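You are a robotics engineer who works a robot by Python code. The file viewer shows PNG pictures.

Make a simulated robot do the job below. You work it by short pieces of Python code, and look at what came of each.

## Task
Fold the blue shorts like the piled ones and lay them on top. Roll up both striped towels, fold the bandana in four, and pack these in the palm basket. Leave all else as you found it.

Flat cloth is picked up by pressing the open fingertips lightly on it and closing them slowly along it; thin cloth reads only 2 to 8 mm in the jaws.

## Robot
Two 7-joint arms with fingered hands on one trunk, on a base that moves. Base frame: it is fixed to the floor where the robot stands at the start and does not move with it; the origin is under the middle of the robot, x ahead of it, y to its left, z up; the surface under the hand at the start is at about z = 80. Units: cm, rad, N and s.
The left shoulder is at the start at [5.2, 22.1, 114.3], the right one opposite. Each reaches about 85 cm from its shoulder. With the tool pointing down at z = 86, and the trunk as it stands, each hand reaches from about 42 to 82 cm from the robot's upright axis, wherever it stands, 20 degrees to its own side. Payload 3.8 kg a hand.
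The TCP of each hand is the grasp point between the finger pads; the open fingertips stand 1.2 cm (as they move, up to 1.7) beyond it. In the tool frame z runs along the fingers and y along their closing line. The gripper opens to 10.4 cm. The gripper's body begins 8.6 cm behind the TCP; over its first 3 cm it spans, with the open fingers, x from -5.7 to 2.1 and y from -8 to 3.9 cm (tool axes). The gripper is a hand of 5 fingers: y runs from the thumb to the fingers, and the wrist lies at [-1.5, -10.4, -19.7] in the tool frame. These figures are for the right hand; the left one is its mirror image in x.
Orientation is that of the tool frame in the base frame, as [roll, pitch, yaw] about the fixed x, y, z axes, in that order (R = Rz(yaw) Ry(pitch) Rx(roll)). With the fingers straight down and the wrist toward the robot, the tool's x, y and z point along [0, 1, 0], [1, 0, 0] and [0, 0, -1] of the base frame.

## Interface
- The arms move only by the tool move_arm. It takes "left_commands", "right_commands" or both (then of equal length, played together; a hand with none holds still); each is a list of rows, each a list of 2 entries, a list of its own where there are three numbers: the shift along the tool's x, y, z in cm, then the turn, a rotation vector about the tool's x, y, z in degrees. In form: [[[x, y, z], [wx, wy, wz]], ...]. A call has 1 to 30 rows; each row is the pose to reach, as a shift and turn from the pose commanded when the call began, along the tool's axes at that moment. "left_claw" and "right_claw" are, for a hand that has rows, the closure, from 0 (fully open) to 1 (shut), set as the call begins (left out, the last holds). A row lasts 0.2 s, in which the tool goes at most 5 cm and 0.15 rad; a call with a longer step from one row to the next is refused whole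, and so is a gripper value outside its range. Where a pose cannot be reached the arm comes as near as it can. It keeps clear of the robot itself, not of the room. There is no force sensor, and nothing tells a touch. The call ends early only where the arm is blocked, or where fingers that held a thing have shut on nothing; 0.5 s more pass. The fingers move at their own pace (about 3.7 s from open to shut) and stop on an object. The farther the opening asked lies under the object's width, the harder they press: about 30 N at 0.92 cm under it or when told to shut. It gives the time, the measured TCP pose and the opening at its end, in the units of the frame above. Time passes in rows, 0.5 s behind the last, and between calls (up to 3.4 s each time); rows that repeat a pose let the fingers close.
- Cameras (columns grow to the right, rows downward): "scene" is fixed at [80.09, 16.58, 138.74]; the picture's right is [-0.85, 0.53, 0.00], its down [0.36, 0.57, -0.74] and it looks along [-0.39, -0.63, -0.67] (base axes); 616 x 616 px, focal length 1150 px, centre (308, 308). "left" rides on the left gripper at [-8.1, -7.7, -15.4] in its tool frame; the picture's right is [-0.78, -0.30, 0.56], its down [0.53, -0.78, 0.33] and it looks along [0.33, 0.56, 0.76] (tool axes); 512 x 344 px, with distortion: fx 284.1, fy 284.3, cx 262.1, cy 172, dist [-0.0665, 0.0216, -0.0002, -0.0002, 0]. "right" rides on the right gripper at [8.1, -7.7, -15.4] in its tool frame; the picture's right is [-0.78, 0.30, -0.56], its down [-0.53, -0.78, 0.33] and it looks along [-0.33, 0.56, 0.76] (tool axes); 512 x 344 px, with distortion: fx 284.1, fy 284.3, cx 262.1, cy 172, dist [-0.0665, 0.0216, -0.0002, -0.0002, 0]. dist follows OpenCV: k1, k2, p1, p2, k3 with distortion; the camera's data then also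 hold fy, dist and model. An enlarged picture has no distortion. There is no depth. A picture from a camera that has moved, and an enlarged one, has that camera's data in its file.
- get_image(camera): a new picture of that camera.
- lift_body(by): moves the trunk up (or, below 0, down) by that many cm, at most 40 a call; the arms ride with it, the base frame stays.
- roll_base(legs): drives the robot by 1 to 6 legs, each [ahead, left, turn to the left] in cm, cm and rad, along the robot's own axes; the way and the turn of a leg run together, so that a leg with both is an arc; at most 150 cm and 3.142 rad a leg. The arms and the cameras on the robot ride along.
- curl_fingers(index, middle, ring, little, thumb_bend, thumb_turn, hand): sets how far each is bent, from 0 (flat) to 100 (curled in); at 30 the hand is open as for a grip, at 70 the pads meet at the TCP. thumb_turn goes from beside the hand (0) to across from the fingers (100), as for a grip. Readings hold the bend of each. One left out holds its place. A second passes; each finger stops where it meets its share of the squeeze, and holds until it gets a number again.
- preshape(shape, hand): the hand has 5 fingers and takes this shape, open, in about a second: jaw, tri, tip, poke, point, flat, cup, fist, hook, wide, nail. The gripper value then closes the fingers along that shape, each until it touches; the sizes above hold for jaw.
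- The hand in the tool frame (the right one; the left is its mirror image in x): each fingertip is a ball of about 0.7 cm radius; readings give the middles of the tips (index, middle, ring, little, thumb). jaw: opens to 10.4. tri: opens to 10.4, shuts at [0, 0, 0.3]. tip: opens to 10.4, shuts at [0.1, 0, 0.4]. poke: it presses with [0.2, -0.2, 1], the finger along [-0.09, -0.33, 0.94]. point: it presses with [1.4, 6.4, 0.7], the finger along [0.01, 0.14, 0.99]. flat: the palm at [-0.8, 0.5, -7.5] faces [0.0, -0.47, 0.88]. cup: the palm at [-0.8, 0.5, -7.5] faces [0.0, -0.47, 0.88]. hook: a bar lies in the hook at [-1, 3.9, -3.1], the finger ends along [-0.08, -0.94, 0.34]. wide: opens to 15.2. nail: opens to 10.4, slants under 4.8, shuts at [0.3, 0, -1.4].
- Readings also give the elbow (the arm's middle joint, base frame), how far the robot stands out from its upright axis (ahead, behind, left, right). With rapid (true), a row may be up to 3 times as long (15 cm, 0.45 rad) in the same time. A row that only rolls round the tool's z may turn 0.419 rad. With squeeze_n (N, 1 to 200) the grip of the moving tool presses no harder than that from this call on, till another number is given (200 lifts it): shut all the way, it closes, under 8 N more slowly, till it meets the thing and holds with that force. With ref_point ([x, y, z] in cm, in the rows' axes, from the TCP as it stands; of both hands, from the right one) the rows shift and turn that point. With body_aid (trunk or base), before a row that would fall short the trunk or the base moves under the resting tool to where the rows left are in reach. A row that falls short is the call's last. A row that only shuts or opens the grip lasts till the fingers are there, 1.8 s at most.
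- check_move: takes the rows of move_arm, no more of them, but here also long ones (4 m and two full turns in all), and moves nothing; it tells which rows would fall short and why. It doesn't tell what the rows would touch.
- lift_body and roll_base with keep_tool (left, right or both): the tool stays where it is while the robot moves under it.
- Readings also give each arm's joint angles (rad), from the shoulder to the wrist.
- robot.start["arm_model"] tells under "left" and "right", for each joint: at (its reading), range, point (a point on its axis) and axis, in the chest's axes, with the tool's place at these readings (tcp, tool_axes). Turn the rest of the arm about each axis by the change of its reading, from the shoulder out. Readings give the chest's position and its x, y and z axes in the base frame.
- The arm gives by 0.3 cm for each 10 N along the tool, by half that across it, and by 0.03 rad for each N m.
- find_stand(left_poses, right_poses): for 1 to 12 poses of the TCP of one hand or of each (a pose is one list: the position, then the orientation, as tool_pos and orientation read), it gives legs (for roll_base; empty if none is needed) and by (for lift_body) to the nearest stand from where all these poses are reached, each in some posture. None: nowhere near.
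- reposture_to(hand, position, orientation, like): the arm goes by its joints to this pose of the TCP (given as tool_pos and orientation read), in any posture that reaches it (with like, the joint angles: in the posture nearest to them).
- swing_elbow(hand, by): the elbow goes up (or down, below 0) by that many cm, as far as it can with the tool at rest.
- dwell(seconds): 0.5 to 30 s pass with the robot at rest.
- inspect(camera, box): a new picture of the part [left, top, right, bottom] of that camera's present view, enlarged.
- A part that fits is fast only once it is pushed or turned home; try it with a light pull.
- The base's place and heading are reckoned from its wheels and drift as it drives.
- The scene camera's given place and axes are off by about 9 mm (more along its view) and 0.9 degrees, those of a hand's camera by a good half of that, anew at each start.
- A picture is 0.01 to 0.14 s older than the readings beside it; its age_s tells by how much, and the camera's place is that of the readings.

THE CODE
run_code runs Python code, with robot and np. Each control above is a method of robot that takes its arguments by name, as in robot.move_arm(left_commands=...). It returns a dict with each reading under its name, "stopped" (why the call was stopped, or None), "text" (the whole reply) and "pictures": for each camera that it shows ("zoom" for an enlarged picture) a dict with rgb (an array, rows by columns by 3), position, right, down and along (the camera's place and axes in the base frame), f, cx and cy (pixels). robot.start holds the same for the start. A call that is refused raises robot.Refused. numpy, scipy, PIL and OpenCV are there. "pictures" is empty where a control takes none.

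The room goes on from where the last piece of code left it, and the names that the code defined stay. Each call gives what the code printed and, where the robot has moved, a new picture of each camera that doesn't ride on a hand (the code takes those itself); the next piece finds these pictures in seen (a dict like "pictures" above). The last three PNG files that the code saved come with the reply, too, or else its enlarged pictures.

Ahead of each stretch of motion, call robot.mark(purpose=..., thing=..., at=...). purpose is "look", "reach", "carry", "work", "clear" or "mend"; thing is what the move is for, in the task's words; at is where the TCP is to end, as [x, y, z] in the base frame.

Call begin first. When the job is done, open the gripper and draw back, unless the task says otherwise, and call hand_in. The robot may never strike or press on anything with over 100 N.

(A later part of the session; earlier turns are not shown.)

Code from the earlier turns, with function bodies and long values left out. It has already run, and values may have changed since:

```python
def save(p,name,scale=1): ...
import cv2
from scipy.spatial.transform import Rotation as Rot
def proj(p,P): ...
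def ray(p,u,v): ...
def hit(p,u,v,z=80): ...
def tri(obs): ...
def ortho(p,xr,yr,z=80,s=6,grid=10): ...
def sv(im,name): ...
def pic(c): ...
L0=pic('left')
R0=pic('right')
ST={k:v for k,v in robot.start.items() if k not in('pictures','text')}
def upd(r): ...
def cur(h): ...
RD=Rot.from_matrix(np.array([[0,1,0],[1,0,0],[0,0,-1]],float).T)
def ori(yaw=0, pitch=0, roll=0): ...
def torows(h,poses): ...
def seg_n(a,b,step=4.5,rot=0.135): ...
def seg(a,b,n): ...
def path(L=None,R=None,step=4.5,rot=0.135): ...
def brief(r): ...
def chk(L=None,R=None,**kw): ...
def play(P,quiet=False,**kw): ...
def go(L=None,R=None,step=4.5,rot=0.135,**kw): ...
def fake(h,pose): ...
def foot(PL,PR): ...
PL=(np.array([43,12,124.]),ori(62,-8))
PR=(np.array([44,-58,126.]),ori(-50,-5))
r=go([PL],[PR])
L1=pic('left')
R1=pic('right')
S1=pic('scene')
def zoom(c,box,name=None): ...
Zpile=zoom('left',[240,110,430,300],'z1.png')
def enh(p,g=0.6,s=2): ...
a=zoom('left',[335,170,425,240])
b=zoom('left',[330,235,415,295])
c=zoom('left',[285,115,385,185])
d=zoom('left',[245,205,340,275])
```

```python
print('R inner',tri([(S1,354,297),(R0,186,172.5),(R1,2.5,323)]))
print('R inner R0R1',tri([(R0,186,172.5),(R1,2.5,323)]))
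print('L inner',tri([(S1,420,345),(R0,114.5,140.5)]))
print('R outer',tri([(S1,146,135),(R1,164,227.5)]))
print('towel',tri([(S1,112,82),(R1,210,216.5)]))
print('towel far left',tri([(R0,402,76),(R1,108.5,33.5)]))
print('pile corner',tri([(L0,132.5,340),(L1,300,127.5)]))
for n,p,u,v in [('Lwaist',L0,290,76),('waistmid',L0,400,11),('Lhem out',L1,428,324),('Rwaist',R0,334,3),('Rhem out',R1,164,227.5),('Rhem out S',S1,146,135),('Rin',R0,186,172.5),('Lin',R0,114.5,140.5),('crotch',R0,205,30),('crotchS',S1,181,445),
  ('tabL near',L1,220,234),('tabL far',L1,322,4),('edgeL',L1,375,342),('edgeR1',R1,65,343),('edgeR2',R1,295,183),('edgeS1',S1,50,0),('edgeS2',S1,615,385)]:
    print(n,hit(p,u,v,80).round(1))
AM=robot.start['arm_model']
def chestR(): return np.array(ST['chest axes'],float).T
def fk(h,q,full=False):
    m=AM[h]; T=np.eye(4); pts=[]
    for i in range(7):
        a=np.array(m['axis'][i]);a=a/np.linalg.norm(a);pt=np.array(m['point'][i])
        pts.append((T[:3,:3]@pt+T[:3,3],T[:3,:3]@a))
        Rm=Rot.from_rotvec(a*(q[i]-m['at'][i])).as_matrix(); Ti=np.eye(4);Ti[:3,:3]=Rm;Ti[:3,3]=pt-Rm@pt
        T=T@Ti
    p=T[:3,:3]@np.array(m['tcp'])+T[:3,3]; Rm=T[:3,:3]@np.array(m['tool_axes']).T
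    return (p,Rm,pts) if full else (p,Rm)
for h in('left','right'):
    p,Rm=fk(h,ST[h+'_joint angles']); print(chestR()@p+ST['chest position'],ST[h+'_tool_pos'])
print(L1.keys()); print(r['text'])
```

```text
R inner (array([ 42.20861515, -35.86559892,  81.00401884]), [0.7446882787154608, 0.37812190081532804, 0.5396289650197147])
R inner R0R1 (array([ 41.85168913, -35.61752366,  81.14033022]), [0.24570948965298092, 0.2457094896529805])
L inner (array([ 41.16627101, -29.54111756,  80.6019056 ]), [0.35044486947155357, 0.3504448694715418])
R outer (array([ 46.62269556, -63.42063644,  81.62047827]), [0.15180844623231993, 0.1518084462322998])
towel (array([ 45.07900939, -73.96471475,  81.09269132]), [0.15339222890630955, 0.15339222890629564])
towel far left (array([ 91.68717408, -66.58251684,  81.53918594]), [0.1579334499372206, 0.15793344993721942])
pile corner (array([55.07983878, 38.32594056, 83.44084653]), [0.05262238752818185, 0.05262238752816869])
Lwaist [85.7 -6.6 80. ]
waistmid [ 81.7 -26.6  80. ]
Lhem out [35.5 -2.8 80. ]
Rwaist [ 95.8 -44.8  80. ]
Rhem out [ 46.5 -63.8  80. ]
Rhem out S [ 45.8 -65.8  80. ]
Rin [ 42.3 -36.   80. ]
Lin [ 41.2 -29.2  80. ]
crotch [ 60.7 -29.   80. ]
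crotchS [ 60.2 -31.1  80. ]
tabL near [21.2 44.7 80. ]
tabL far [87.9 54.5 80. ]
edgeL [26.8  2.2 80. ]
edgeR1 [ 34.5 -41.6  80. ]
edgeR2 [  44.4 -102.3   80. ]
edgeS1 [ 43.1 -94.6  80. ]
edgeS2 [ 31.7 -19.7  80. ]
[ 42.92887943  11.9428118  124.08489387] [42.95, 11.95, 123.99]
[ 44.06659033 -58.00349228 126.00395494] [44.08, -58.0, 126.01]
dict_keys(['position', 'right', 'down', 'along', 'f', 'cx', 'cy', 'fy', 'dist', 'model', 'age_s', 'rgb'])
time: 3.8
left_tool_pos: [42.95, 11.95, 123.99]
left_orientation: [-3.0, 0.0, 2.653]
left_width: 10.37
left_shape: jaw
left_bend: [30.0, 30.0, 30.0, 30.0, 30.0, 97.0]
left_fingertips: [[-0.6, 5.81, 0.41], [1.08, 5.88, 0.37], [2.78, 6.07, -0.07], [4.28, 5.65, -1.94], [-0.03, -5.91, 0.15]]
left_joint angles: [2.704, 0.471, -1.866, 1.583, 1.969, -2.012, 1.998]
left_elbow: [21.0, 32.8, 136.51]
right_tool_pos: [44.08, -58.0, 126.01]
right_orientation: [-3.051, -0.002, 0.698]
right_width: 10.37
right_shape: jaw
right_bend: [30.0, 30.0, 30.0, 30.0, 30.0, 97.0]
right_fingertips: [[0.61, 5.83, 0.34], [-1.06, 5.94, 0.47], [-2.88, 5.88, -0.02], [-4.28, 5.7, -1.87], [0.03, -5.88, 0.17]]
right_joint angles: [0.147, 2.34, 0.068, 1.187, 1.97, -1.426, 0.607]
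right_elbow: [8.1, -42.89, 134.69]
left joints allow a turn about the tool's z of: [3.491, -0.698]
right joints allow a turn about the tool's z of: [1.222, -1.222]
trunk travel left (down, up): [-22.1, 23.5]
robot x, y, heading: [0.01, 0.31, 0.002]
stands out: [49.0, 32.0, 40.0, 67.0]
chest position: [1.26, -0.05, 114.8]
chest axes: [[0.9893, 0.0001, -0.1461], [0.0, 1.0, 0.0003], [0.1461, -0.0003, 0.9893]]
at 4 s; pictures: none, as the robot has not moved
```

```python
TH=9.0
def T2B(a,b,z=None):
    c,s=np.cos(np.radians(TH)),np.sin(np.radians(TH))
    if z is None: return np.array([a*c-b*s,a*s+b*c])
    return np.array([a*c-b*s,a*s+b*c,z])
def B2T(P):
    c,s=np.cos(np.radians(TH)),np.sin(np.radians(TH)); P=np.asarray(P,float)
    return np.array([P[0]*c+P[1]*s,-P[0]*s+P[1]*c]+list(P[2:]))
def tp(p):
    q=dict(p)
    for k in('position','right','down','along'): q[k]=B2T(p[k])
    return q
def ot(p,ar,br,z=80.8,s=8,grid=5): return ortho(tp(p),ar,br,z,s,grid)
def ht(p,u,v,z=80.8): return B2T(hit(p,u,v,z)).round(1)
def P(a,b,z,yaw=0,pitch=0,roll=0): return (T2B(a,b,z),ori(yaw+TH,pitch,roll))
def aslist(ps): return [[*map(float,p),*map(float,R.as_euler('xyz'))] for p,R in ps]
for n,p,u,v in [('Lwaist',L0,290,76),('waistmid',L0,400,11),('Lhem out',L1,428,324),('Rwaist',R0,334,3),('Rhem out',R1,164,227.5),('Rhem out S',S1,146,135),('Rin',R0,186,172.5),('RinS',S1,354,297),('Lin',R0,114.5,140.5),('LinS',S1,420,345),('crotch',R0,205,30),('crotchS',S1,181,445)]:
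    print(n,ht(p,u,v,81))
ims=[ot(p,(22,100),(-80,45),81,8,0).astype(float) for p in (L1,R1,S1,L0)]
M=np.zeros_like(ims[0])
for im in ims[::-1]:
    m=im.sum(-1)>0; M[m]=im[m]
sv(np.vstack([ot(L0,(22,100),(-80,45),81,8,5),ot(R1,(22,100),(-80,45),81,8,5)]),'o.png')
sv(ot(L1,(22,100),(-20,50),83.4,12,5),'o2.png')
for L,R in [([P(84,-21,82,-90),P(84,-57,82,-90),P(84,-39,100,-90)],[P(37,-10,82,90),P(37,-69,82,90),P(37,-39,110,90)]),
            ([P(37,-10,82,-90),P(37,-69,82,-90),P(37,-39,110,-90)],[P(84,-21,82,90),P(84,-57,82,90),P(84,-39,100,90)]),
            ([P(37,-10,82,-45),P(37,-69,82,-90),P(37,-39,110,-70)],[P(84,-21,82,60),P(84,-57,82,45),P(84,-39,100,45)])]:
    try: print(robot.find_stand(left_poses=aslist(L),right_poses=aslist(R))['text'])
    except Exception as e: print(e)
```

```text
Lwaist [ 82.5 -19.9  81. ]
waistmid [ 75.6 -38.5  81. ]
Lhem out [34.8 -8.2 81. ]
Rwaist [ 85.1 -58.3  81. ]
Rhem out [ 36. -70.  81.]
Rhem out S [ 35.7 -70.8  81. ]
Rin [ 35.7 -41.9  81. ]
RinS [ 36.5 -42.6  81. ]
Lin [ 35.6 -35.3  81. ]
LinS [ 36.5 -35.7  81. ]
crotch [ 54.1 -38.1  81. ]
crotchS [ 55.1 -39.4  81. ]
legs: None
by: None
legs: None
by: None
legs: None
by: None
at 4 s; pictures: scene, o.png, o2.png
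```

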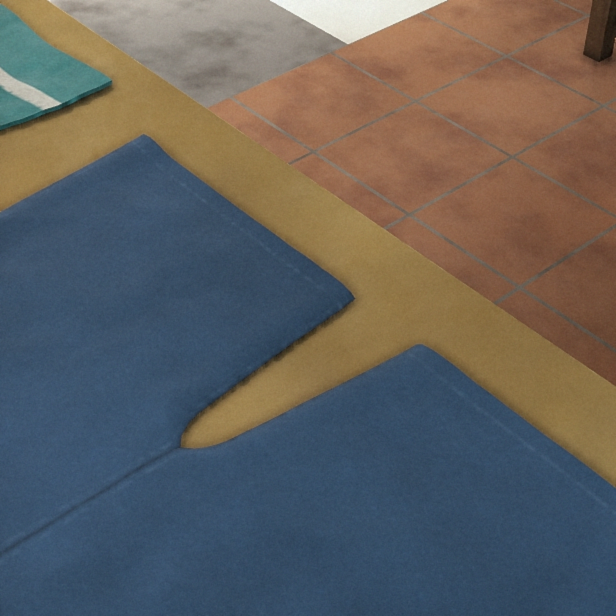

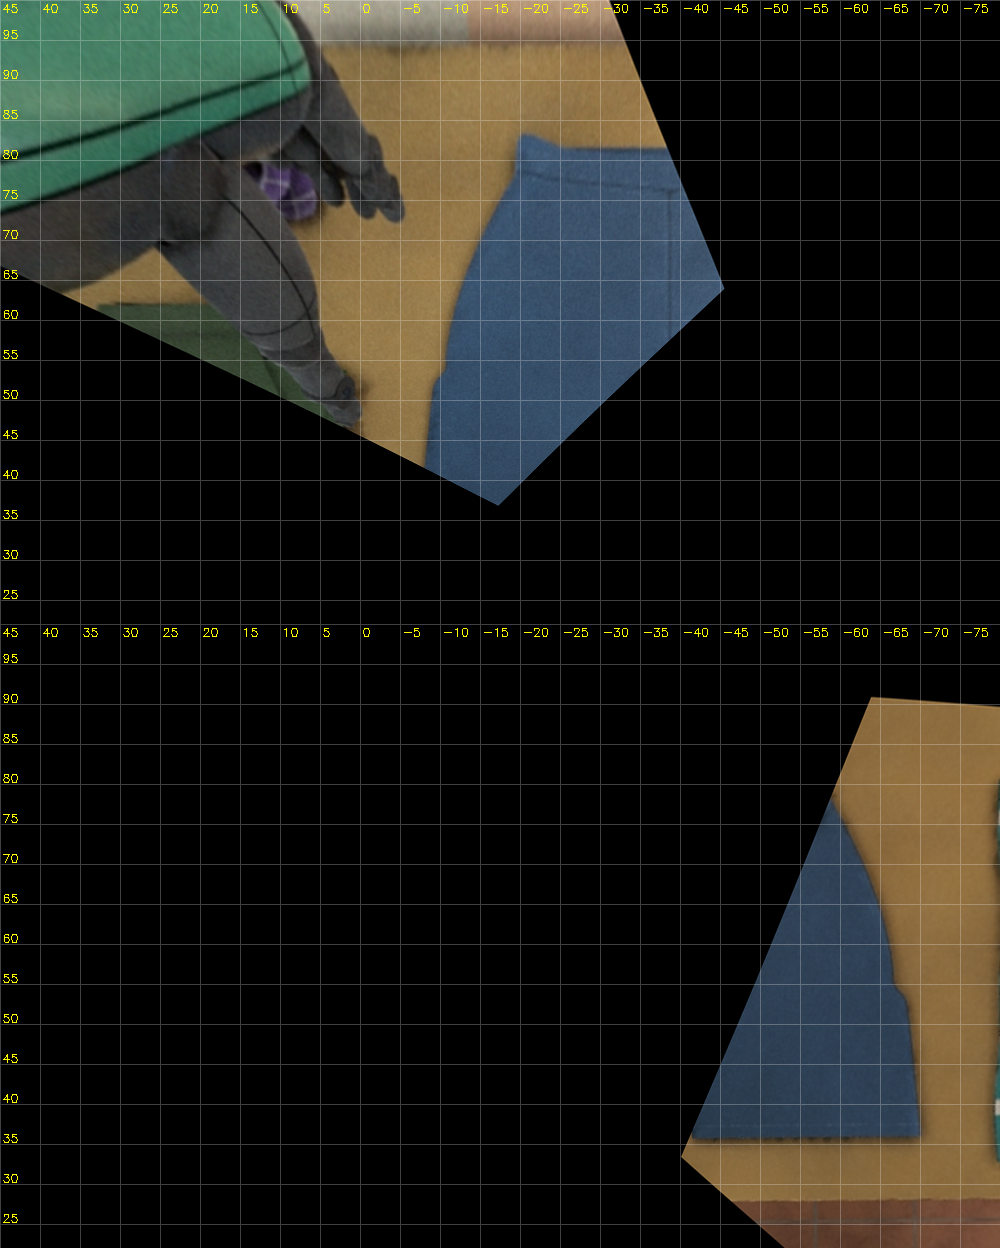

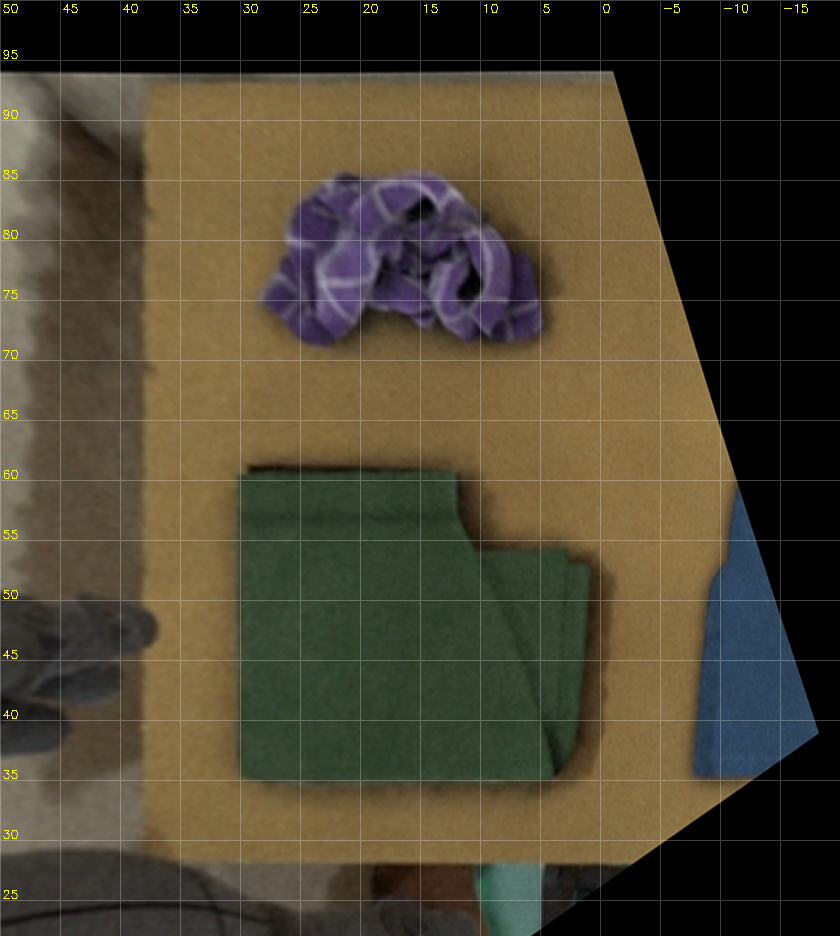

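```python
AX={h:np.array(AM[h]['axis'])/np.linalg.norm(AM[h]['axis'],axis=1)[:,None] for h in AM}
PT={h:np.array(AM[h]['point']) for h in AM}; Q0={h:np.array(AM[h]['at']) for h in AM}; RG={h:np.array(AM[h]['range']) for h in AM}
KK={h:[np.array([[0,-a[2],a[1]],[a[2],0,-a[0]],[-a[1],a[0],0]]) for a in AX[h]] for h in AM}
TA={h:Rot.from_matrix(np.array(AM[h]['tool_axes']).T).as_matrix() for h in AM}
def fkj(h,q):
    Rm=np.eye(3);t=np.zeros(3);ps=np.zeros((7,3));ax=np.zeros((7,3))
    for i in range(7):
        ps[i]=Rm@PT[h][i]+t; ax[i]=Rm@AX[h][i]
        d=q[i]-Q0[h][i];K=KK[h][i];Ri=np.eye(3)+np.sin(d)*K+(1-np.cos(d))*K@K
        t=t+Rm@(PT[h][i]-Ri@PT[h][i]);Rm=Rm@Ri
    p=Rm@np.array(AM[h]['tcp'])+t
    J=np.vstack([np.cross(ax,p-ps).T/30,ax.T])
    return p,Rm@TA[h],J,ps
def ik1(h,p,Rm,q,it=60,mg=0.03):
    q=np.array(q,float);lo,hi=RG[h][:,0]+mg,RG[h][:,1]-mg
    q=np.clip(q,lo,hi)
    for k in range(it):
        pp,RR,J,_=fkj(h,q)
        e=np.r_[(p-pp)/30,cv2.Rodrigues(Rm@RR.T)[0].ravel()]
        if np.linalg.norm(e)<2e-3: return q,True
        Jw=J.copy()
        for _ in range(3):
            dq=Jw.T@np.linalg.solve(Jw@Jw.T+2e-3*np.eye(6),e)
            bad=((q<=lo)&(dq<0))|((q>=hi)&(dq>0))
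            if not bad.any():break
            Jw[:,bad]=0
        dq*=min(1,0.4/max(1e-9,np.abs(dq).max()))
        q=np.clip(q+dq,lo,hi)
    return q,False
def chest_at(a,b,hd=0,dz=0,pitch=8.4,fw=1.25):
    Rz=Rot.from_euler('z',TH+hd,degrees=True)
    return T2B(a,b,114.8+dz)+Rz.apply([fw,0,0]),(Rz*Rot.from_euler('y',pitch,degrees=True)).as_matrix()
rng=np.random.default_rng(0)
SEEDS={h:[Q0['left'],Q0['right'],np.array([0.8,0.6,-0.6,1.5,0.5,-1.2,1.0]),np.array([0.3,1.3,-0.7,1.8,1.0,-0.5,0.5]),np.array([1.0,0.4,-0.8,1.2,-1.5,1.0,-1.0])] for h in AM}
def ik(h,pose,ch,seeds=None):
    p=ch[1].T@(pose[0]-ch[0]);Rm=ch[1].T@pose[1].as_matrix()
    for s in (seeds or SEEDS[h]):
        q,ok=ik1(h,p,Rm,s,40)
        if ok:return q
    return None
import time
t0=time.time()
for dz in(0,):
  for yaw,pitch,roll in[(0,0,0),(0,25,0),(45,0,0),(90,0,0),(90,0,30),(90,0,-30)]:
    print('right dz',dz,yaw,pitch,roll, 'fingers dir',B2T(P(0,0,0,yaw,pitch,roll)[1].apply([0,0,1])).round(2))
    ch=chest_at(0,0,0,dz)
    for a in range(90,25,-5):
        print(a,''.join('#' if ik('right',P(a,b,82,yaw,pitch,roll),ch,SEEDS['right'][:3]) is not None else '.' for b in range(40,-61,-10)))
print(time.time()-t0)
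```

```text
right dz 0 0 0 0 fingers dir [ 0.  0. -1.]
90 ...........
85 ...........
80 ...........
75 .....###...
70 ....#####..
65 ...#######.
60 ...########
55 ..#########
50 ..#########
45 ..#########
40 ..#########
35 ..###...###
30 ..###...###
right dz 0 0 25 0 fingers dir [ 0.42 -0.   -0.91]
90 ...........
85 ...........
80 .....###...
75 ....#####..
70 ...#######.
65 ...########
60 ..#########
55 ..#########
50 ..#########
45 ..#########
40 ..####.####
35 ..###...###
30 ..###...###
right dz 0 45 0 0 fingers dir [ 0.  0. -1.]
90 ...........
85 ...........
80 ...........
75 ...........
70 ....####...
65 ...######..
60 ..########.
55 ..########.
50 ..#########
45 .##########
40 .##########
35 .##########
30 .####..####
right dz 0 90 0 0 fingers dir [ 0.  0. -1.]
90 ...........
85 ...........
80 ...........
75 ...........
70 ...........
65 ...........
60 ...#####...
55 ..#######..
50 ..########.
45 ..########.
40 .##########
35 .##########
30 .##########
right dz 0 90 0 30 fingers dir [-0.5   0.   -0.87]
90 ...........
85 ...........
80 ...........
75 ...........
70 ...........
65 ...........
60 ...........
55 ...........
50 ...#####...
45 ..#######..
40 ..########.
35 ..########.
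30 .#########.
right dz 0 90 0 -30 fingers dir [ 0.5   0.   -0.87]
90 ...........
85 ...........
80 ...........
75 ...........
70 ...#####...
65 ..#######..
60 ..########.
55 ..########.
50 .##########
45 .##########
40 .##########
35 .####.#####
30 .###...####
8.93459701538086
at 4 s; pictures: none, as the robot has not moved
```

```python
def fs(L=None,R=None):
    kw={}
    if L: kw['left_poses']=aslist(L)
    if R: kw['right_poses']=aslist(R)
    r=robot.find_stand(**kw); print(r['text'].replace('\n',' | ')); return r
fs(R=[P(80,-22,82,0)])
fs(R=[P(80,-22,82,0),P(80,-56,82,0)])
fs(R=[P(80,-22,82,45),P(80,-56,82,45)])
fs(R=[P(80,-22,82,90),P(80,-56,82,90)])
fs(R=[P(80,-22,82,90,0,-25),P(80,-56,82,90,0,-25)])
fs(L=[P(38,-10,82,0),P(38,-68,82,0)])
fs(L=[P(38,-10,82,-90),P(38,-68,82,-90)])
fs(L=[P(38,-10,82,-45),P(38,-68,82,-90)])
fs(L=[P(38,-10,82,-45),P(38,-68,82,-90)],R=[P(80,-22,82,45),P(80,-56,82,45)])
fs(R=[P(38,-10,82,90),P(38,-68,82,45)],L=[P(80,-22,82,-45),P(80,-56,82,-45)])
fs(R=[P(38,-10,82,90),P(38,-68,82,45)],L=[P(80,-22,82,0),P(80,-56,82,0)])
x=chk(R=[P(80,-30,100,0),P(80,-30,82,0)])
x=chk(R=[P(86,-30,100,0),P(86,-30,82,0)])
x=chk(R=[P(90,-30,100,0),P(90,-30,82,0)])
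```

```text
legs: [[15.0, 0.0, 0.0]] | by: -10.0
legs: [[22.5, -15.0, 0.0]] | by: -10.0
legs: [[22.5, -15.0, 0.0], [0.0, 0.0, 0.262]] | by: -10.0
legs: [[22.5, -22.5, 0.0], [0.0, 0.0, 0.524]] | by: -10.0
legs: [[22.5, -15.0, 0.0], [0.0, 0.0, 0.262]] | by: -10.0
legs: [[7.5, -45.0, 0.0]] | by: 0.0
legs: [[15.0, -37.5, 0.0]] | by: 0.0
legs: [[15.0, -37.5, 0.0]] | by: 0.0
legs: None | by: None
legs: [[15.0, -15.0, 0.0], [0.0, 0.0, -0.524]] | by: -10.0
legs: None | by: None
right hand would fall short: row 4, 5, 6, 7 (row 4: joint 1, 2 at its end (1 is at the shoulder); short by 5.4 cm and 0.087 rad; the last pose is in reach with the trunk moved by -15.0 cm; with body_aid the robot looks for a place from which the rows are in reach)
right fingertips at the last pose, as now bent (base frame): [[89.3, -15.8, 81.6], [89.6, -17.4, 81.5], [89.9, -19.1, 81.9], [89.9, -20.6, 83.8], [77.8, -18.2, 81.7]]
right hand would fall short: row 4, 5, 6, 7 (row 4: joint 1, 2 at its end (1 is at the shoulder); short by 13.0 cm and 0.209 rad; no clear posture reaches the last pose from here; it does with the base 20.0 cm ahead and 0.0 to the left; with body_aid the robot looks for a place from which the rows are in reach)
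right fingertips at the last pose, as now bent (base frame): [[95.2, -14.8, 81.6], [95.6, -16.5, 81.5], [95.8, -18.2, 81.9], [95.9, -19.7, 83.8], [83.7, -17.3, 81.7]]
right hand would fall short: row 3, 4, 5, 6, 7 (row 3: joint 2 at its end (1 is at the shoulder); short by 3.6 cm and 0.052 rad; no clear posture reaches the last pose from here; it does with the base 20.0 cm ahead and 0.0 to the left and the trunk moved by -15.0; with body_aid the robot looks for a place from which the rows are in reach)
right fingertips at the last pose, as now bent (base frame): [[99.1, -14.2, 81.5], [99.5, -15.9, 81.5], [99.8, -17.5, 81.9], [99.8, -19.0, 83.8], [87.7, -16.6, 81.7]]
at 4 s; pictures: scene
```

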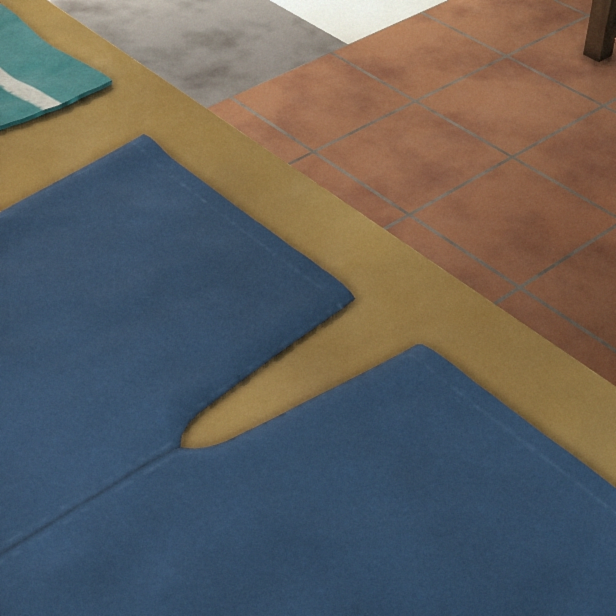

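```python
def track(h,poses,ch,q0=None):
    # continuous IK along poses; returns list of q or None
    qs=[];q=q0
    for ps in poses:
        p=ch[1].T@(ps[0]-ch[0]);Rm=ch[1].T@ps[1].as_matrix()
        if q is None:
            q=ik(h,ps,ch)
            if q is None:return None
        else:
            q,ok=ik1(h,p,Rm,q,50)
            if not ok:return None
        qs.append(q)
    return qs
def G(h,a,b,z,yaw,lean=0,pitch=0):
    # lean>0: little-finger side raised (turn about the closing axis); pitch>0: tips swing toward the fingers' side
    s=-1 if h=='right' else 1
    R=Rot.from_euler('z',yaw+TH,degrees=True)*Rot.from_euler('y',-pitch,degrees=True)*Rot.from_euler('x',s*lean,degrees=True)*RD
    return (T2B(a,b,z),R)
print(B2T(G('right',0,0,0,90,30)[1].apply([0,0,1])),B2T(G('left',0,0,0,-90,30)[1].apply([0,0,1])))
t0=time.time()
for ab in(2,):
 for dz in(-12,):
  for hd in(-25,0,25):
    for name,h,poses in[('Rfar90','right',[G('right',79,-21,82,90,30),G('right',79,-39,97,90,30,15),G('right',79,-57,83,90,30,30)]),
                        ('Rfar70','right',[G('right',79,-21,82,70,30),G('right',79,-39,97,75,30,15),G('right',79,-57,83,80,30,30)]),
                        ('Lfar90','left',[G('left',79,-21,82,-90,30),G('left',79,-39,97,-90,30,-10),G('left',79,-57,83,-90,30,-20)]),
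                        ('Lfar70','left',[G('left',79,-21,82,-70,30),G('left',79,-39,97,-75,30,-10),G('left',79,-57,83,-80,30,-20)]),
                        ('Rnear','right',[G('right',38,-9,82,90,0),G('right',38,-39,105,90,0,15),G('right',38,-69,83,90,0,30)]),
                        ('Lnear','left',[G('left',38,-9,82,-90,0),G('left',38,-39,105,-90,0,-10),G('left',38,-69,83,-90,0,-20)])]:
        print(ab,dz,hd,name,[bb for bb in range(-10,-75,-5) if track(h,poses,chest_at(ab,bb,hd,dz)) is not None])
print(time.time()-t0)
```

```text
[ 0.5        0.        -0.8660254] [ 0.5        0.        -0.8660254]
2 -12 -25 Rfar90 []
2 -12 -25 Rfar70 []
2 -12 -25 Lfar90 [-45, -50, -55]
2 -12 -25 Lfar70 [-45, -50, -55, -60, -65]
2 -12 -25 Rnear [-25]
2 -12 -25 Lnear [-30, -35, -40, -55, -60, -65, -70]
2 -12 0 Rfar90 []
2 -12 0 Rfar70 []
2 -12 0 Lfar90 []
2 -12 0 Lfar70 []
2 -12 0 Rnear [-20, -25, -30, -35, -40]
2 -12 0 Lnear [-45, -50, -55, -60, -65, -70]
2 -12 25 Rfar90 [-30, -35, -40]
2 -12 25 Rfar70 [-25, -30, -35, -40, -45]
2 -12 25 Lfar90 []
2 -12 25 Lfar70 []
2 -12 25 Rnear [-20, -25, -30, -35, -40, -45, -50, -55]
2 -12 25 Lnear [-60, -65]
4.727106332778931
at 4 s; pictures: none, as the robot has not moved
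```

```python
a=zoom('left',[250,270,400,344]); sv(enh(a,0.6,2),'z1.png')
for u,v in[(310,310),(312,340),(340,322),(370,340)]:
    print(u,v,[hit(L1,u,v,z).round(1) for z in(80,60,40,20)])
print(robot.start['text'][:200])
```

```text
310 310 [array([22.8, 15.1, 80. ]), array([14.6, 19. , 60. ]), array([ 6.3, 22.9, 40. ]), array([-1.9, 26.7, 20. ])]
312 340 [array([18.3, 11.5, 80. ]), array([ 8.5, 14.1, 60. ]), array([-1.2, 16.8, 40. ]), array([-10.9,  19.5,  20. ])]
340 322 [array([25.2,  9.1, 80. ]), array([17.7, 10.9, 60. ]), array([10.3, 12.8, 40. ]), array([ 2.9, 14.7, 20. ])]
370 340 [array([26.4,  3. , 80. ]), array([19.4,  2.9, 60. ]), array([12.4,  2.8, 40. ]), array([ 5.4,  2.7, 20. ])]
time: 0.0
left_tool_pos: [51.94, -2.21, 101.45]
left_orientation: [3.14, 0.004, 1.562]
left_width: 10.37
left_shape: jaw
left_bend: [30.0, 30.0, 30.0, 30.0, 30.0, 97.0]
left_fingertips: [[-0.6, 5.81,
at 4 s; pictures: z1.png
```

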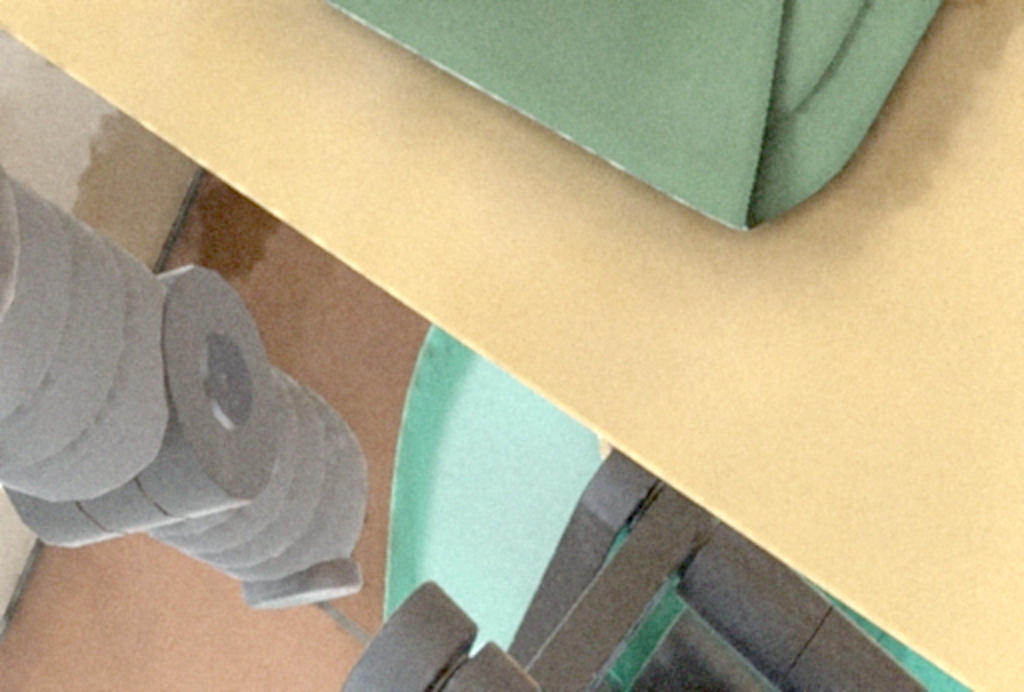

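```python
t0=time.time()
for ab in(5,8):
 for dz in(-10,):
  for hd in(-20,-10,0,10,20):
    o=[]
    for name,h,poses in[('Rfar','right',[G('right',78.5,-21.5,82,75,35),G('right',78.5,-39,97,78,35,15),G('right',78.5,-56,83,80,35,30)]),
                        ('Lnear','left',[G('left',38,-9,82,-80,10),G('left',38,-39,105,-80,10,-5),G('left',38,-68,83,-80,10,-10)]),
                        ('Lfar','left',[G('left',78.5,-21.5,82,-75,35),G('left',78.5,-39,97,-75,35,-5),G('left',78.5,-56,83,-75,35,-10)]),
                        ('Rnear','right',[G('right',38,-9,82,80,10),G('right',38,-39,105,80,10,15),G('right',38,-68,83,80,10,30)])]:
        o.append((name,[bb for bb in range(-15,-70,-5) if track(h,poses,chest_at(ab,bb,hd,dz)) is not None]))
    print(ab,dz,hd,o)
print(time.time()-t0)
```

```text
5 -10 -20 [('Rfar', []), ('Lnear', [-60]), ('Lfar', [-35, -40, -45, -50, -55, -60, -65]), ('Rnear', [-15, -20, -25, -30])]
5 -10 -10 [('Rfar', []), ('Lnear', [-40, -45, -50, -55, -60, -65]), ('Lfar', [-40, -45, -50, -55, -60, -65]), ('Rnear', [-15, -20, -25, -30, -35])]
5 -10 0 [('Rfar', [-25, -30]), ('Lnear', [-40, -45, -50, -55, -60, -65]), ('Lfar', [-50, -55, -60]), ('Rnear', [-15, -20, -25, -30, -35, -40])]
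5 -10 10 [('Rfar', [-20, -25, -30, -35, -40]), ('Lnear', [-45, -50, -55, -60, -65]), ('Lfar', []), ('Rnear', [-15, -20, -25, -30, -35, -40, -45])]
5 -10 20 [('Rfar', [-15, -20, -25, -30, -35, -40, -45]), ('Lnear', [-50, -55, -60, -65]), ('Lfar', []), ('Rnear', [-20])]
8 -10 -20 [('Rfar', []), ('Lnear', []), ('Lfar', [-30, -35, -40, -45, -50, -55, -60, -65]), ('Rnear', [-15, -20, -25, -30])]
8 -10 -10 [('Rfar', [-25, -30]), ('Lnear', [-40]), ('Lfar', [-40, -45, -50, -55, -60, -65]), ('Rnear', [-15, -20, -25, -30, -35])]
8 -10 0 [('Rfar', [-20, -25, -30, -35]), ('Lnear', [-40, -45, -50, -55, -60, -65]), ('Lfar', [-45, -50, -55, -60, -65]), ('Rnear', [-15, -20, -25, -30, -35, -40])]
8 -10 10 [('Rfar', [-15, -20, -25, -30, -35, -40, -45]), ('Lnear', [-45, -50, -55, -60, -65]), ('Lfar', [-55, -60]), ('Rnear', [-20, -45])]
8 -10 20 [('Rfar', [-20, -30, -35, -40, -45, -50]), ('Lnear', [-50, -55, -60, -65]), ('Lfar', []), ('Rnear', [])]
7.013026237487793
at 4 s; pictures: none, as the robot has not moved
```

```python
def virt(poses,ab,bb,hd,dz):
    # poses as they would lie relative to the robot if it stood at (ab,bb,hd) with the trunk dz from now
    x,y,th=ST['robot x, y, heading']
    Rn=Rot.from_euler('z',th); Rv=Rot.from_euler('z',TH+hd,degrees=True); o=T2B(ab,bb,dz)
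    return [(np.array([x,y,0])+(Rn*Rv.inv()).apply(p-o),Rn*Rv.inv()*R) for p,R in poses]
def chk2(L=None,R=None,show=True):
    W={h:w for h,w in(('left',L),('right',R)) if w}
    r=robot.check_move(**{h+'_commands':torows(h,W[h]) for h in W})
    t=' | '.join(l for l in r['text'].split('\n') if 'fingertips' not in l)
    if show: print(t[:420])
    return t
def foldpath(far,near):
    if far=='left':
        F=[G('left',72,-21.5,95,-70,30),G('left',78.5,-21.5,82,-75,35),G('left',78.5,-26,93,-75,35),G('left',78.5,-39,98,-75,35,-5),G('left',78.5,-51,93,-75,35,-10),G('left',78.5,-56,83,-75,35,-10)]
        N=[G('right',38,-15,95,70,10),G('right',38,-9,82,80,10),G('right',38,-18,100,80,10),G('right',38,-39,106,80,10,15),G('right',38,-60,100,80,10,25),G('right',38,-68,83,80,10,30)]
        return F,N
    F=[G('right',72,-21.5,95,70,30),G('right',78.5,-21.5,82,75,35),G('right',78.5,-26,93,75,35),G('right',78.5,-39,98,75,35,15),G('right',78.5,-51,93,75,35,25),G('right',78.5,-56,83,75,35,30)]
    N=[G('left',38,-15,95,-70,10),G('left',38,-9,82,-80,10),G('left',38,-18,100,-80,10),G('left',38,-39,106,-80,10,-5),G('left',38,-60,100,-80,10,-10),G('left',38,-68,83,-80,10,-10)]
    return N,F
t0=time.time()
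for far,st in[('left',(8,-37,-10,-10)),('left',(8,-32,-20,-10)),('left',(8,-42,-5,-10)),('right',(8,-45,10,-10)),('right',(8,-48,20,-10))]:
    L,R=foldpath(far,None); print(far,st); chk2(virt(L,*st),virt(R,*st))
print(time.time()-t0)
```

```text
left (8, -37, -10, -10)
right hand would fall short: row 1, 2, 3, 4 (row 1: joint 2 at its end (1 is at the shoulder); short by 24.1 cm and 0.611 rad; another posture of the arm reaches the last pose; with body_aid the robot looks for a place from which the rows are in reach)
left (8, -32, -20, -10)
right hand would fall short: row 1, 2, 3, 4 (row 1: joint 2 at its end (1 is at the shoulder); short by 22.4 cm and 0.611 rad; another posture of the arm reaches the last pose; with body_aid the robot looks for a place from which the rows are in reach)
left (8, -42, -5, -10)
right hand would fall short: row 1, 2, 3, 4 (row 1: joint 2 at its end (1 is at the shoulder); short by 27.7 cm and 0.663 rad; another posture of the arm reaches the last pose; with body_aid the robot looks for a place from which the rows are in reach)
right (8, -45, 10, -10)
right hand would fall short: row 1, 2, 3, 4, 6 (row 1: joint 2 at its end (1 is at the shoulder); short by 22.0 cm and 0.576 rad; another posture of the arm reaches the last pose; with body_aid the robot looks for a place from which the rows are in reach)
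right (8, -48, 20, -10)
right hand would fall short: row 1, 2, 3, 4 (row 1: joint 1, 2 at its end (1 is at the shoulder); short by 15.6 cm and 0.401 rad; another posture of the arm reaches the last pose; with body_aid the robot looks for a place from which the rows are in reach)
2.260575294494629
at 4 s; pictures: scene
```

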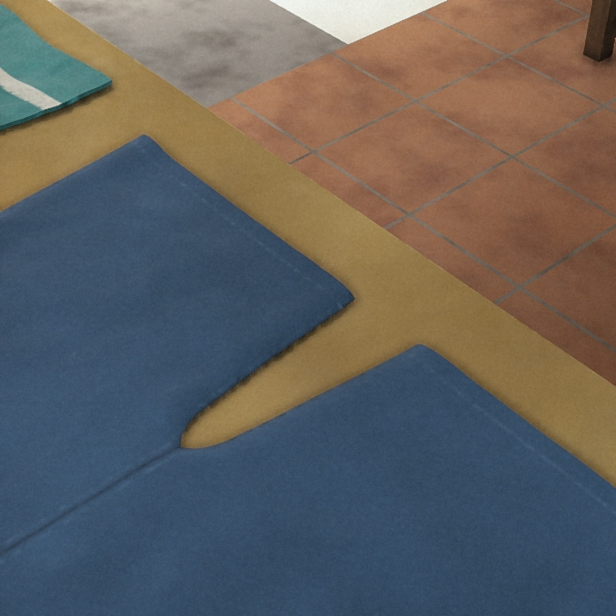

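```python
def chest_now(): return np.array(ST['chest position'],float),chestR()
def sols(h,pose,ch,n=60):
    p=ch[1].T@(pose[0]-ch[0]);Rm=ch[1].T@pose[1].as_matrix();out=[]
    for i in range(n):
        s=rng.uniform(RG[h][:,0],RG[h][:,1]); s[1]=rng.uniform(0,1.3); s[0]=rng.uniform(0,2.3); s[2]=rng.uniform(-2,0)
        q,ok=ik1(h,p,Rm,s,60)
        if ok:
            el=ch[1]@fkj(h,q)[3][3]+ch[0]; mg=np.minimum(q-RG[h][:,0],RG[h][:,1]-q).min()
            out.append((q,el,mg))
    return out
def show(so):
    last=None
    for q,el,mg in sorted(so,key=lambda t:(np.sign(t[0][5]),t[1][2])):
        if last is None or np.abs(q-last).max()>0.3: print(q.round(2),el.round(0),round(mg,2)); last=q
for nm,ps,ch in[('far start',G('right',78.5,-21.5,82,75,35),chest_at(8,-45,12,-10)),('far end',G('right',78.5,-56,83,75,35,30),chest_at(8,-45,12,-10)),('pre',(np.array([58,-20,116.]),G('right',0,0,0,50-TH,25)[1]),chest_now())]:
    print(nm); show(sols('right',ps,ch))
for nm,ps,ch in[('near start',G('left',38,-9,82,-80,10),chest_at(8,-45,12,-10)),('near end',G('left',38,-68,83,-80,10,-10),chest_at(8,-45,12,-10))]:
    print(nm); show(sols('left',ps,ch))
```

```text
far start
[ 1.27 -0.37 -0.26  0.62  0.07 -0.92 -0.84] [ 47. -42.  95.] 0.03
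[ 1.35 -0.23 -0.73  0.62  0.45 -0.88 -0.66] [ 50. -44.  96.] 0.17
[ 1.44 -0.16 -1.04  0.62  0.72 -0.82 -0.55] [ 51. -45.  98.] 0.24
[ 1.54 -0.11 -1.34  0.63  0.97 -0.75 -0.46] [ 52. -46. 100.] 0.29
[ 1.66 -0.11 -1.67  0.62  1.26 -0.66 -0.39] [ 52. -46. 102.] 0.29
[ 1.86 -0.19 -2.29  0.62  1.92 -0.47 -0.4 ] [ 51. -45. 106.] 0.21
[ 1.92 -0.26 -2.52  0.62  2.25 -0.4  -0.49] [ 50. -44. 107.] 0.04
[ 1.33 -0.26 -0.62  0.62 -2.78  0.89  2.44] [ 49. -44.  96.] 0.09
[ 1.41 -0.17 -0.96  0.63 -2.5   0.84  2.56] [ 51. -45.  97.] 0.23
[ 1.54 -0.11 -1.35  0.62 -2.16  0.75  2.68] [ 52. -46. 100.] 0.29
[ 1.78 -0.14 -2.02  0.62 -1.54  0.55  2.78] [ 52. -45. 105.] 0.22
[ 1.87 -0.2  -2.32  0.62 -1.18  0.46  2.73] [ 51. -44. 106.] 0.2
far end
[ 0.59  0.26  0.18  1.56  1.08 -1.07 -1.35] [ 44. -64.  80.] 0.66
[ 0.61  0.73 -0.27  1.56  1.45 -0.67 -1.19] [ 46. -75.  86.] 0.95
[ 0.81  0.98 -0.68  1.56  1.75 -0.42 -1.2 ] [ 48. -79.  92.] 0.95
[ 1.09  1.09 -1.08  1.56  2.09 -0.26 -1.37] [ 49. -80.  96.] 0.77
[ 1.36  1.13 -1.44  1.56  2.56 -0.18 -1.72] [ 50. -80.  99.] 0.31
[ 1.7   1.12 -1.88  1.56 -2.82 -0.16 -2.49] [ 51. -80. 103.] 0.05
[ 1.86  1.09 -2.09  1.56 -2.41 -0.2  -2.83] [ 51. -79. 105.] 0.17
[ 0.62  0.73 -0.28  1.56 -1.69  0.67  1.95] [ 46. -75.  86.] 0.95
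[ 0.78  0.96 -0.63  1.56 -1.43  0.44  1.95] [ 48. -79.  91.] 0.95
[ 1.08  1.09 -1.07  1.56 -1.07  0.27  1.78] [ 49. -80.  96.] 0.95
[ 1.38  1.13 -1.47  1.56 -0.53  0.18  1.38] [ 50. -80. 100.] 0.95
[ 1.66  1.13 -1.83  1.56  0.22  0.16  0.74] [ 51. -80. 103.] 0.74
[ 1.79  1.11 -2.    1.56  0.57  0.18  0.45] [ 51. -80. 104.] 0.57
[ 1.98  1.05 -2.26  1.56  0.99  0.25  0.13] [ 52. -79. 107.] 0.3
[-1.09  2.13  0.76  1.56  1.13  0.29  0.03] [ 52. -78. 108.] 0.07
[ 2.06  1.01 -2.38  1.56  1.14  0.29  0.03] [ 52. -78. 108.] 0.18
[ 2.02 -0.33  2.32  1.56  2.54  1.45  0.42] [ 51. -45. 111.] 0.07
pre
[ 1.38  0.53 -0.42  1.7   0.92 -1.81 -0.4 ] [ 30. -36. 108.] 0.2
[ 1.56  0.75 -0.74  1.7   1.18 -1.61 -0.28] [ 28. -41. 113.] 0.4
[ 1.84  0.89 -1.13  1.7   1.39 -1.4  -0.22] [ 25. -43. 118.] 0.61
[ 2.09  0.93 -1.46  1.7   1.52 -1.26 -0.2 ] [ 23. -44. 122.] 0.75
[ 2.82  0.73 -2.44  1.7   2.08 -0.8  -0.33] [ 18. -40. 134.] 0.13
[-0.21  2.53  0.52  1.7   2.29 -0.69 -0.44] [ 16. -38. 137.] 0.03
[ 1.31  0.35 -0.24  1.7  -2.43  1.94  2.62] [ 32. -31. 106.] 0.07
[ 1.48  0.68 -0.62  1.7  -2.05  1.68  2.83] [ 29. -39. 111.] 0.17
[ 1.8   0.88 -1.09  1.7  -1.78  1.42  2.92] [ 26. -43. 117.] 0.08
[-1.12  2.21  1.77  1.7  -1.65  1.3   2.94] [ 24. -44. 121.] 0.03
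[ 2.23  0.94 -1.64  1.7  -1.54  1.18  2.94] [ 22. -44. 124.] 0.06
[ 2.75  0.79 -2.32  1.7  -1.17  0.86  2.86] [ 18. -41. 132.] 0.14
[-0.21  2.53  0.53  1.7  -0.86  0.69  2.71] [ 16. -38. 136.] 0.04
near start
[ 0.2   0.64  0.37  2.15  1.48 -1.96 -1.17] [ 9. -2. 82.] 0.05
[-0.04  1.06  0.35  2.15  1.75 -1.55 -1.19] [ 3.  4. 91.] 0.36
[-0.5   1.36  0.65  2.15  1.97 -1.26 -1.28] [ 1.  6. 99.] 0.36
[ 1.82  1.69 -1.75  2.15  2.09 -1.14 -1.35] [  1.   7. 104.] 0.36
[ 1.38  1.69 -1.33  2.15  2.13 -1.1  -1.37] [  1.   7. 105.] 0.36
[ 0.83  1.74 -0.83  2.15  2.21 -1.03 -1.42] [  1.   6. 108.] 0.36
[ 0.42  1.86 -0.49  2.15  2.36 -0.93 -1.53] [  2.   6. 112.] 0.36
[ 0.2   0.63  0.37  2.15 -1.66  1.97  1.97] [ 9. -2. 81.] 0.04
[-0.09  1.13  0.37  2.15 -1.34  1.49  1.94] [ 2.  4. 92.] 0.36
[-0.57  1.38  0.71  2.15 -1.15  1.24  1.85] [  1.   6. 100.] 0.36
[ 2.45  1.74 -2.33  2.15 -1.13  1.22  1.84] [  1.   6. 101.] 0.23
[ 1.41  1.69 -1.36  2.15 -1.01  1.1   1.77] [  1.   7. 105.] 0.36
[ 1.    1.72 -0.98  2.15 -0.96  1.06  1.74] [  1.   7. 107.] 0.36
[ 0.44  1.85 -0.5   2.15 -0.79  0.94  1.62] [  2.   6. 111.] 0.36
[ 0.06  2.24 -0.34  2.15 -0.24  0.75  1.17] [  7.   3. 121.] 0.33
[-0.07  2.49 -0.36  2.15  0.19  0.74  0.81] [ 12.  -1. 126.] 0.08
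near end
[ 1.28 -0.37 -1.36  1.61  0.9  -1.5   0.14] [ 39. -25.  94.] 0.03
[ 1.66 -0.33 -1.54  1.61  1.22 -1.22  0.31] [ 41. -23. 103.] 0.07
[ 2.01 -0.35 -1.71  1.61  1.5  -0.93  0.38] [ 40. -23. 111.] 0.05
[ 1.32 -0.36 -1.38  1.61 -2.21  1.47 -2.97] [ 39. -24.  95.] 0.03
[ 1.67 -0.33 -1.55  1.61 -1.92  1.21 -2.83] [ 41. -23. 103.] 0.07
[ 2.14 -0.37 -1.78  1.61 -1.51  0.81 -2.77] [ 39. -24. 115.] 0.03
at 4 s; pictures: none, as the robot has not moved
```

```python
def repo(h,pose,like=None,quiet=False):
    kw=dict(hand=h,position=[float(v) for v in pose[0]],orientation=[float(v) for v in pose[1].as_euler('xyz')])
    if like is not None: kw['like']=[float(v) for v in like]
    r=upd(robot.reposture_to(**kw))
    if not quiet: brief(r)
    return r
def mk(purpose,thing,pose):
    at=pose[0] if isinstance(pose,tuple) else pose
    robot.mark(purpose=purpose,thing=thing,at=[round(float(v),1) for v in at])
pre=(np.array([59,-18,115.]),G('right',0,0,0,50-TH,25)[1])
mk('reach','blue shorts',pre)
r=repo('right',pre,[1.84,0.89,-1.13,1.7,1.39,-1.4,-0.22])
R2=pic('right'); save(R2,'r.png',2); sv(ot(R2,(22,100),(-80,45),81,8,5),'o.png')
for far,st in[('left',(8,-37,-10,-10)),('left',(8,-32,-20,-10)),('right',(8,-45,10,-10)),('right',(8,-48,20,-10)),('right',(8,-52,20,-10))]:
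    L,R=foldpath(far,None); print(far,st); chk2(virt(L,*st),virt(R,*st))
```

```text
t 7.4 stopped None
  left [42.96, 11.96, 123.98] [-3.002, -0.001, 2.651] w 10.37 elbow [21.01, 32.9, 136.61] q [2.702, 0.471, -1.866, 1.585, 1.965, -2.011, 1.997]
  right [59.01, -18.02, 114.96] [-3.14, 0.436, 2.441] w 10.37 elbow [26.6, -41.92, 117.62] q [1.81, 0.831, -1.133, 1.676, 1.335, -1.393, -0.188]
  base [0.01, 0.31, 0.002] chest [1.24, -0.04, 114.84]
left (8, -37, -10, -10)
every row is in reach
left (8, -32, -20, -10)
every row is in reach
right (8, -45, 10, -10)
every row is in reach
right (8, -48, 20, -10)
every row is in reach
right (8, -52, 20, -10)
every row is in reach
at 7 s; pictures: scene, r.png, o.png
```

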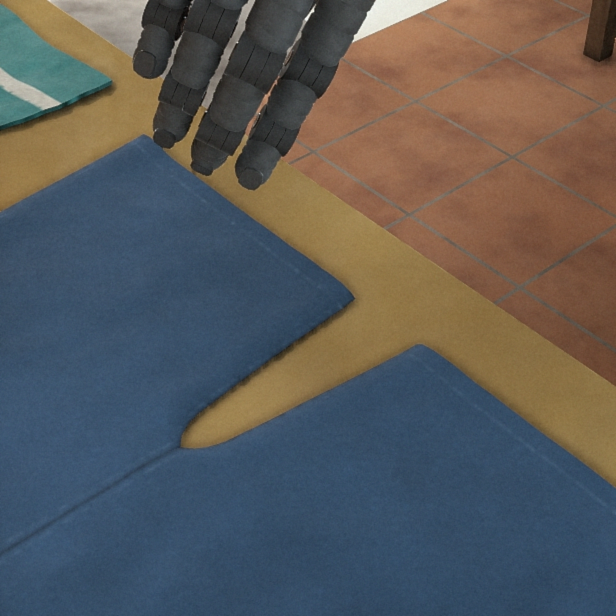

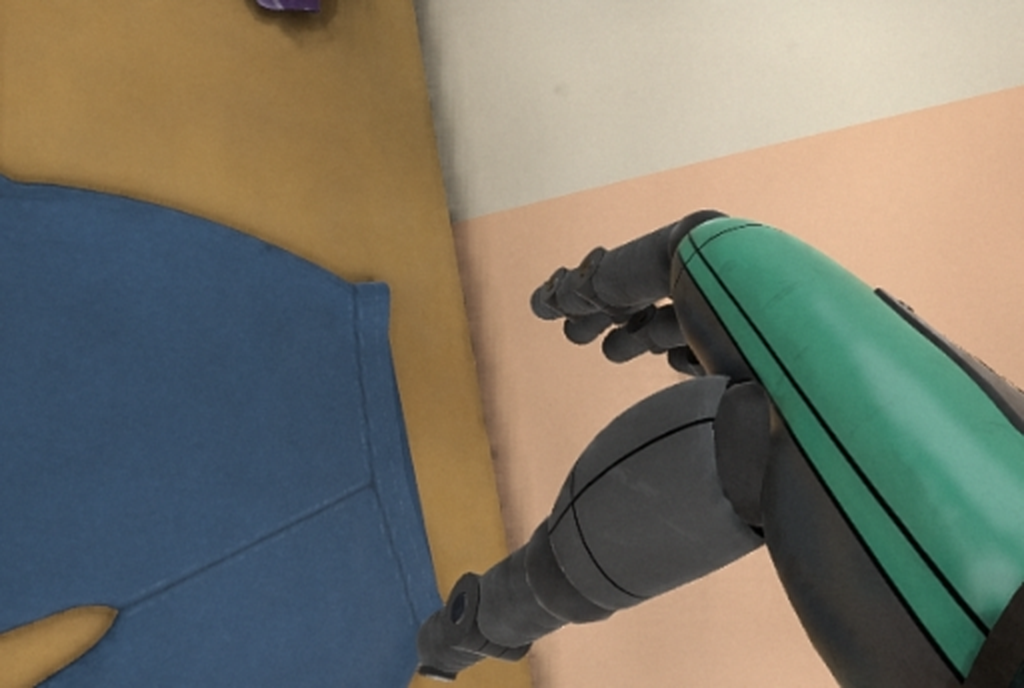

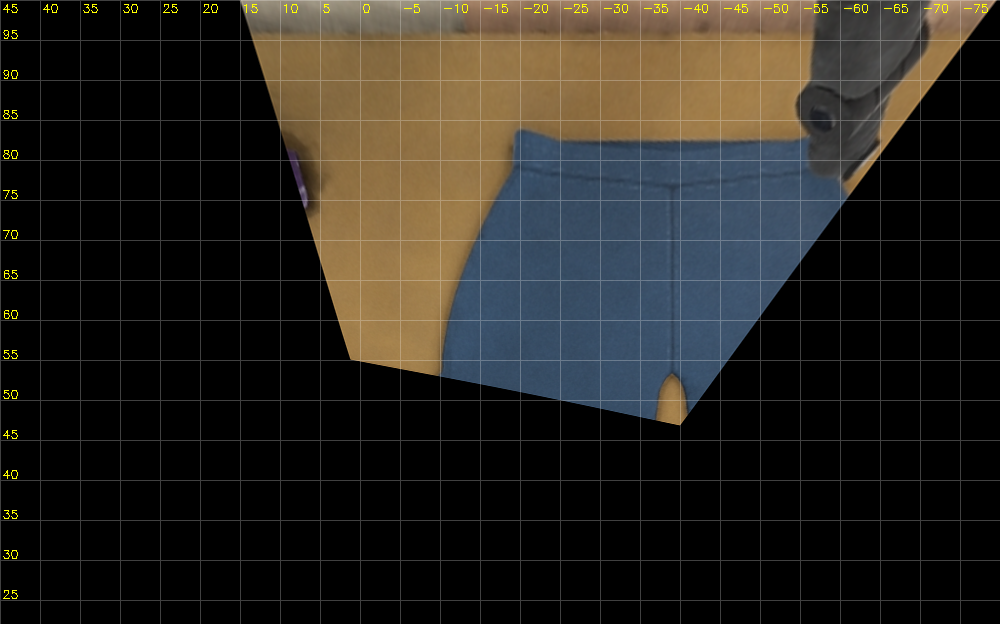

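```python
pl=(np.array([40,24,112.]),G('left',0,0,0,-72-TH,5)[1])
chk2([pl])
mk('reach','blue shorts',pl)
r=go([pl],claw_dummy=None) if False else go([pl],left_claw=0.55)
L2=pic('left'); save(L2,'l.png',2); sv(ot(L2,(-10,70),(-50,45),80,8,5),'o.png')
print(r['text'])
```

```text
every row is in reach
t 11.5 stopped None
  left [40.0, 23.98, 112.04] [3.135, -0.091, 0.313] w 4.59 elbow [11.29, 50.51, 118.4] q [2.372, 1.415, -1.726, 2.035, 2.18, -1.365, -0.586]
  right [58.99, -18.0, 114.96] [-3.141, 0.436, 2.438] w 10.37 elbow [26.6, -41.92, 117.62] q [1.81, 0.833, -1.133, 1.676, 1.335, -1.391, -0.188]
  base [0.01, 0.31, 0.002] chest [1.21, -0.01, 114.85]
time: 11.5
left_tool_pos: [40.0, 23.98, 112.04]
left_orientation: [3.135, -0.091, 0.313]
left_width: 4.59
left_shape: jaw
left_bend: [52.0, 52.0, 52.0, 52.0, 52.0, 100.0]
left_fingertips: [[-0.6, 3.05, 0.42], [1.07, 2.94, 0.35], [2.71, 3.11, 0.01], [4.25, 3.28, -1.15], [0.0, -3.06, 0.3]]
left_joint angles: [2.372, 1.415, -1.726, 2.035, 2.18, -1.365, -0.586]
left_elbow: [11.29, 50.51, 118.4]
right_tool_pos: [58.99, -18.0, 114.96]
right_orientation: [-3.141, 0.436, 2.438]
right_width: 10.37
right_shape: jaw
right_bend: [30.0, 30.0, 30.0, 30.0, 30.0, 97.0]
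right_fingertips: [[0.61, 5.83, 0.34], [-1.06, 5.94, 0.47], [-2.88, 5.88, -0.02], [-4.28, 5.7, -1.87], [0.03, -5.88, 0.17]]
right_joint angles: [1.81, 0.833, -1.133, 1.676, 1.335, -1.391, -0.188]
right_elbow: [26.6, -41.92, 117.62]
left joints allow a turn about the tool's z of: [2.443, -3.491]
trunk travel left (down, up): [-22.1, 23.5]
robot x, y, heading: [0.01, 0.31, 0.002]
stands out: [66.0, 32.0, 57.0, 50.0]
chest position: [1.21, -0.01, 114.85]
chest axes: [[0.9894, 0.0, -0.1451], [0.0, 1.0, -0.0001], [0.1451, 0.0001, 0.9894]]
at 11 s; pictures: scene, l.png, o.png
```

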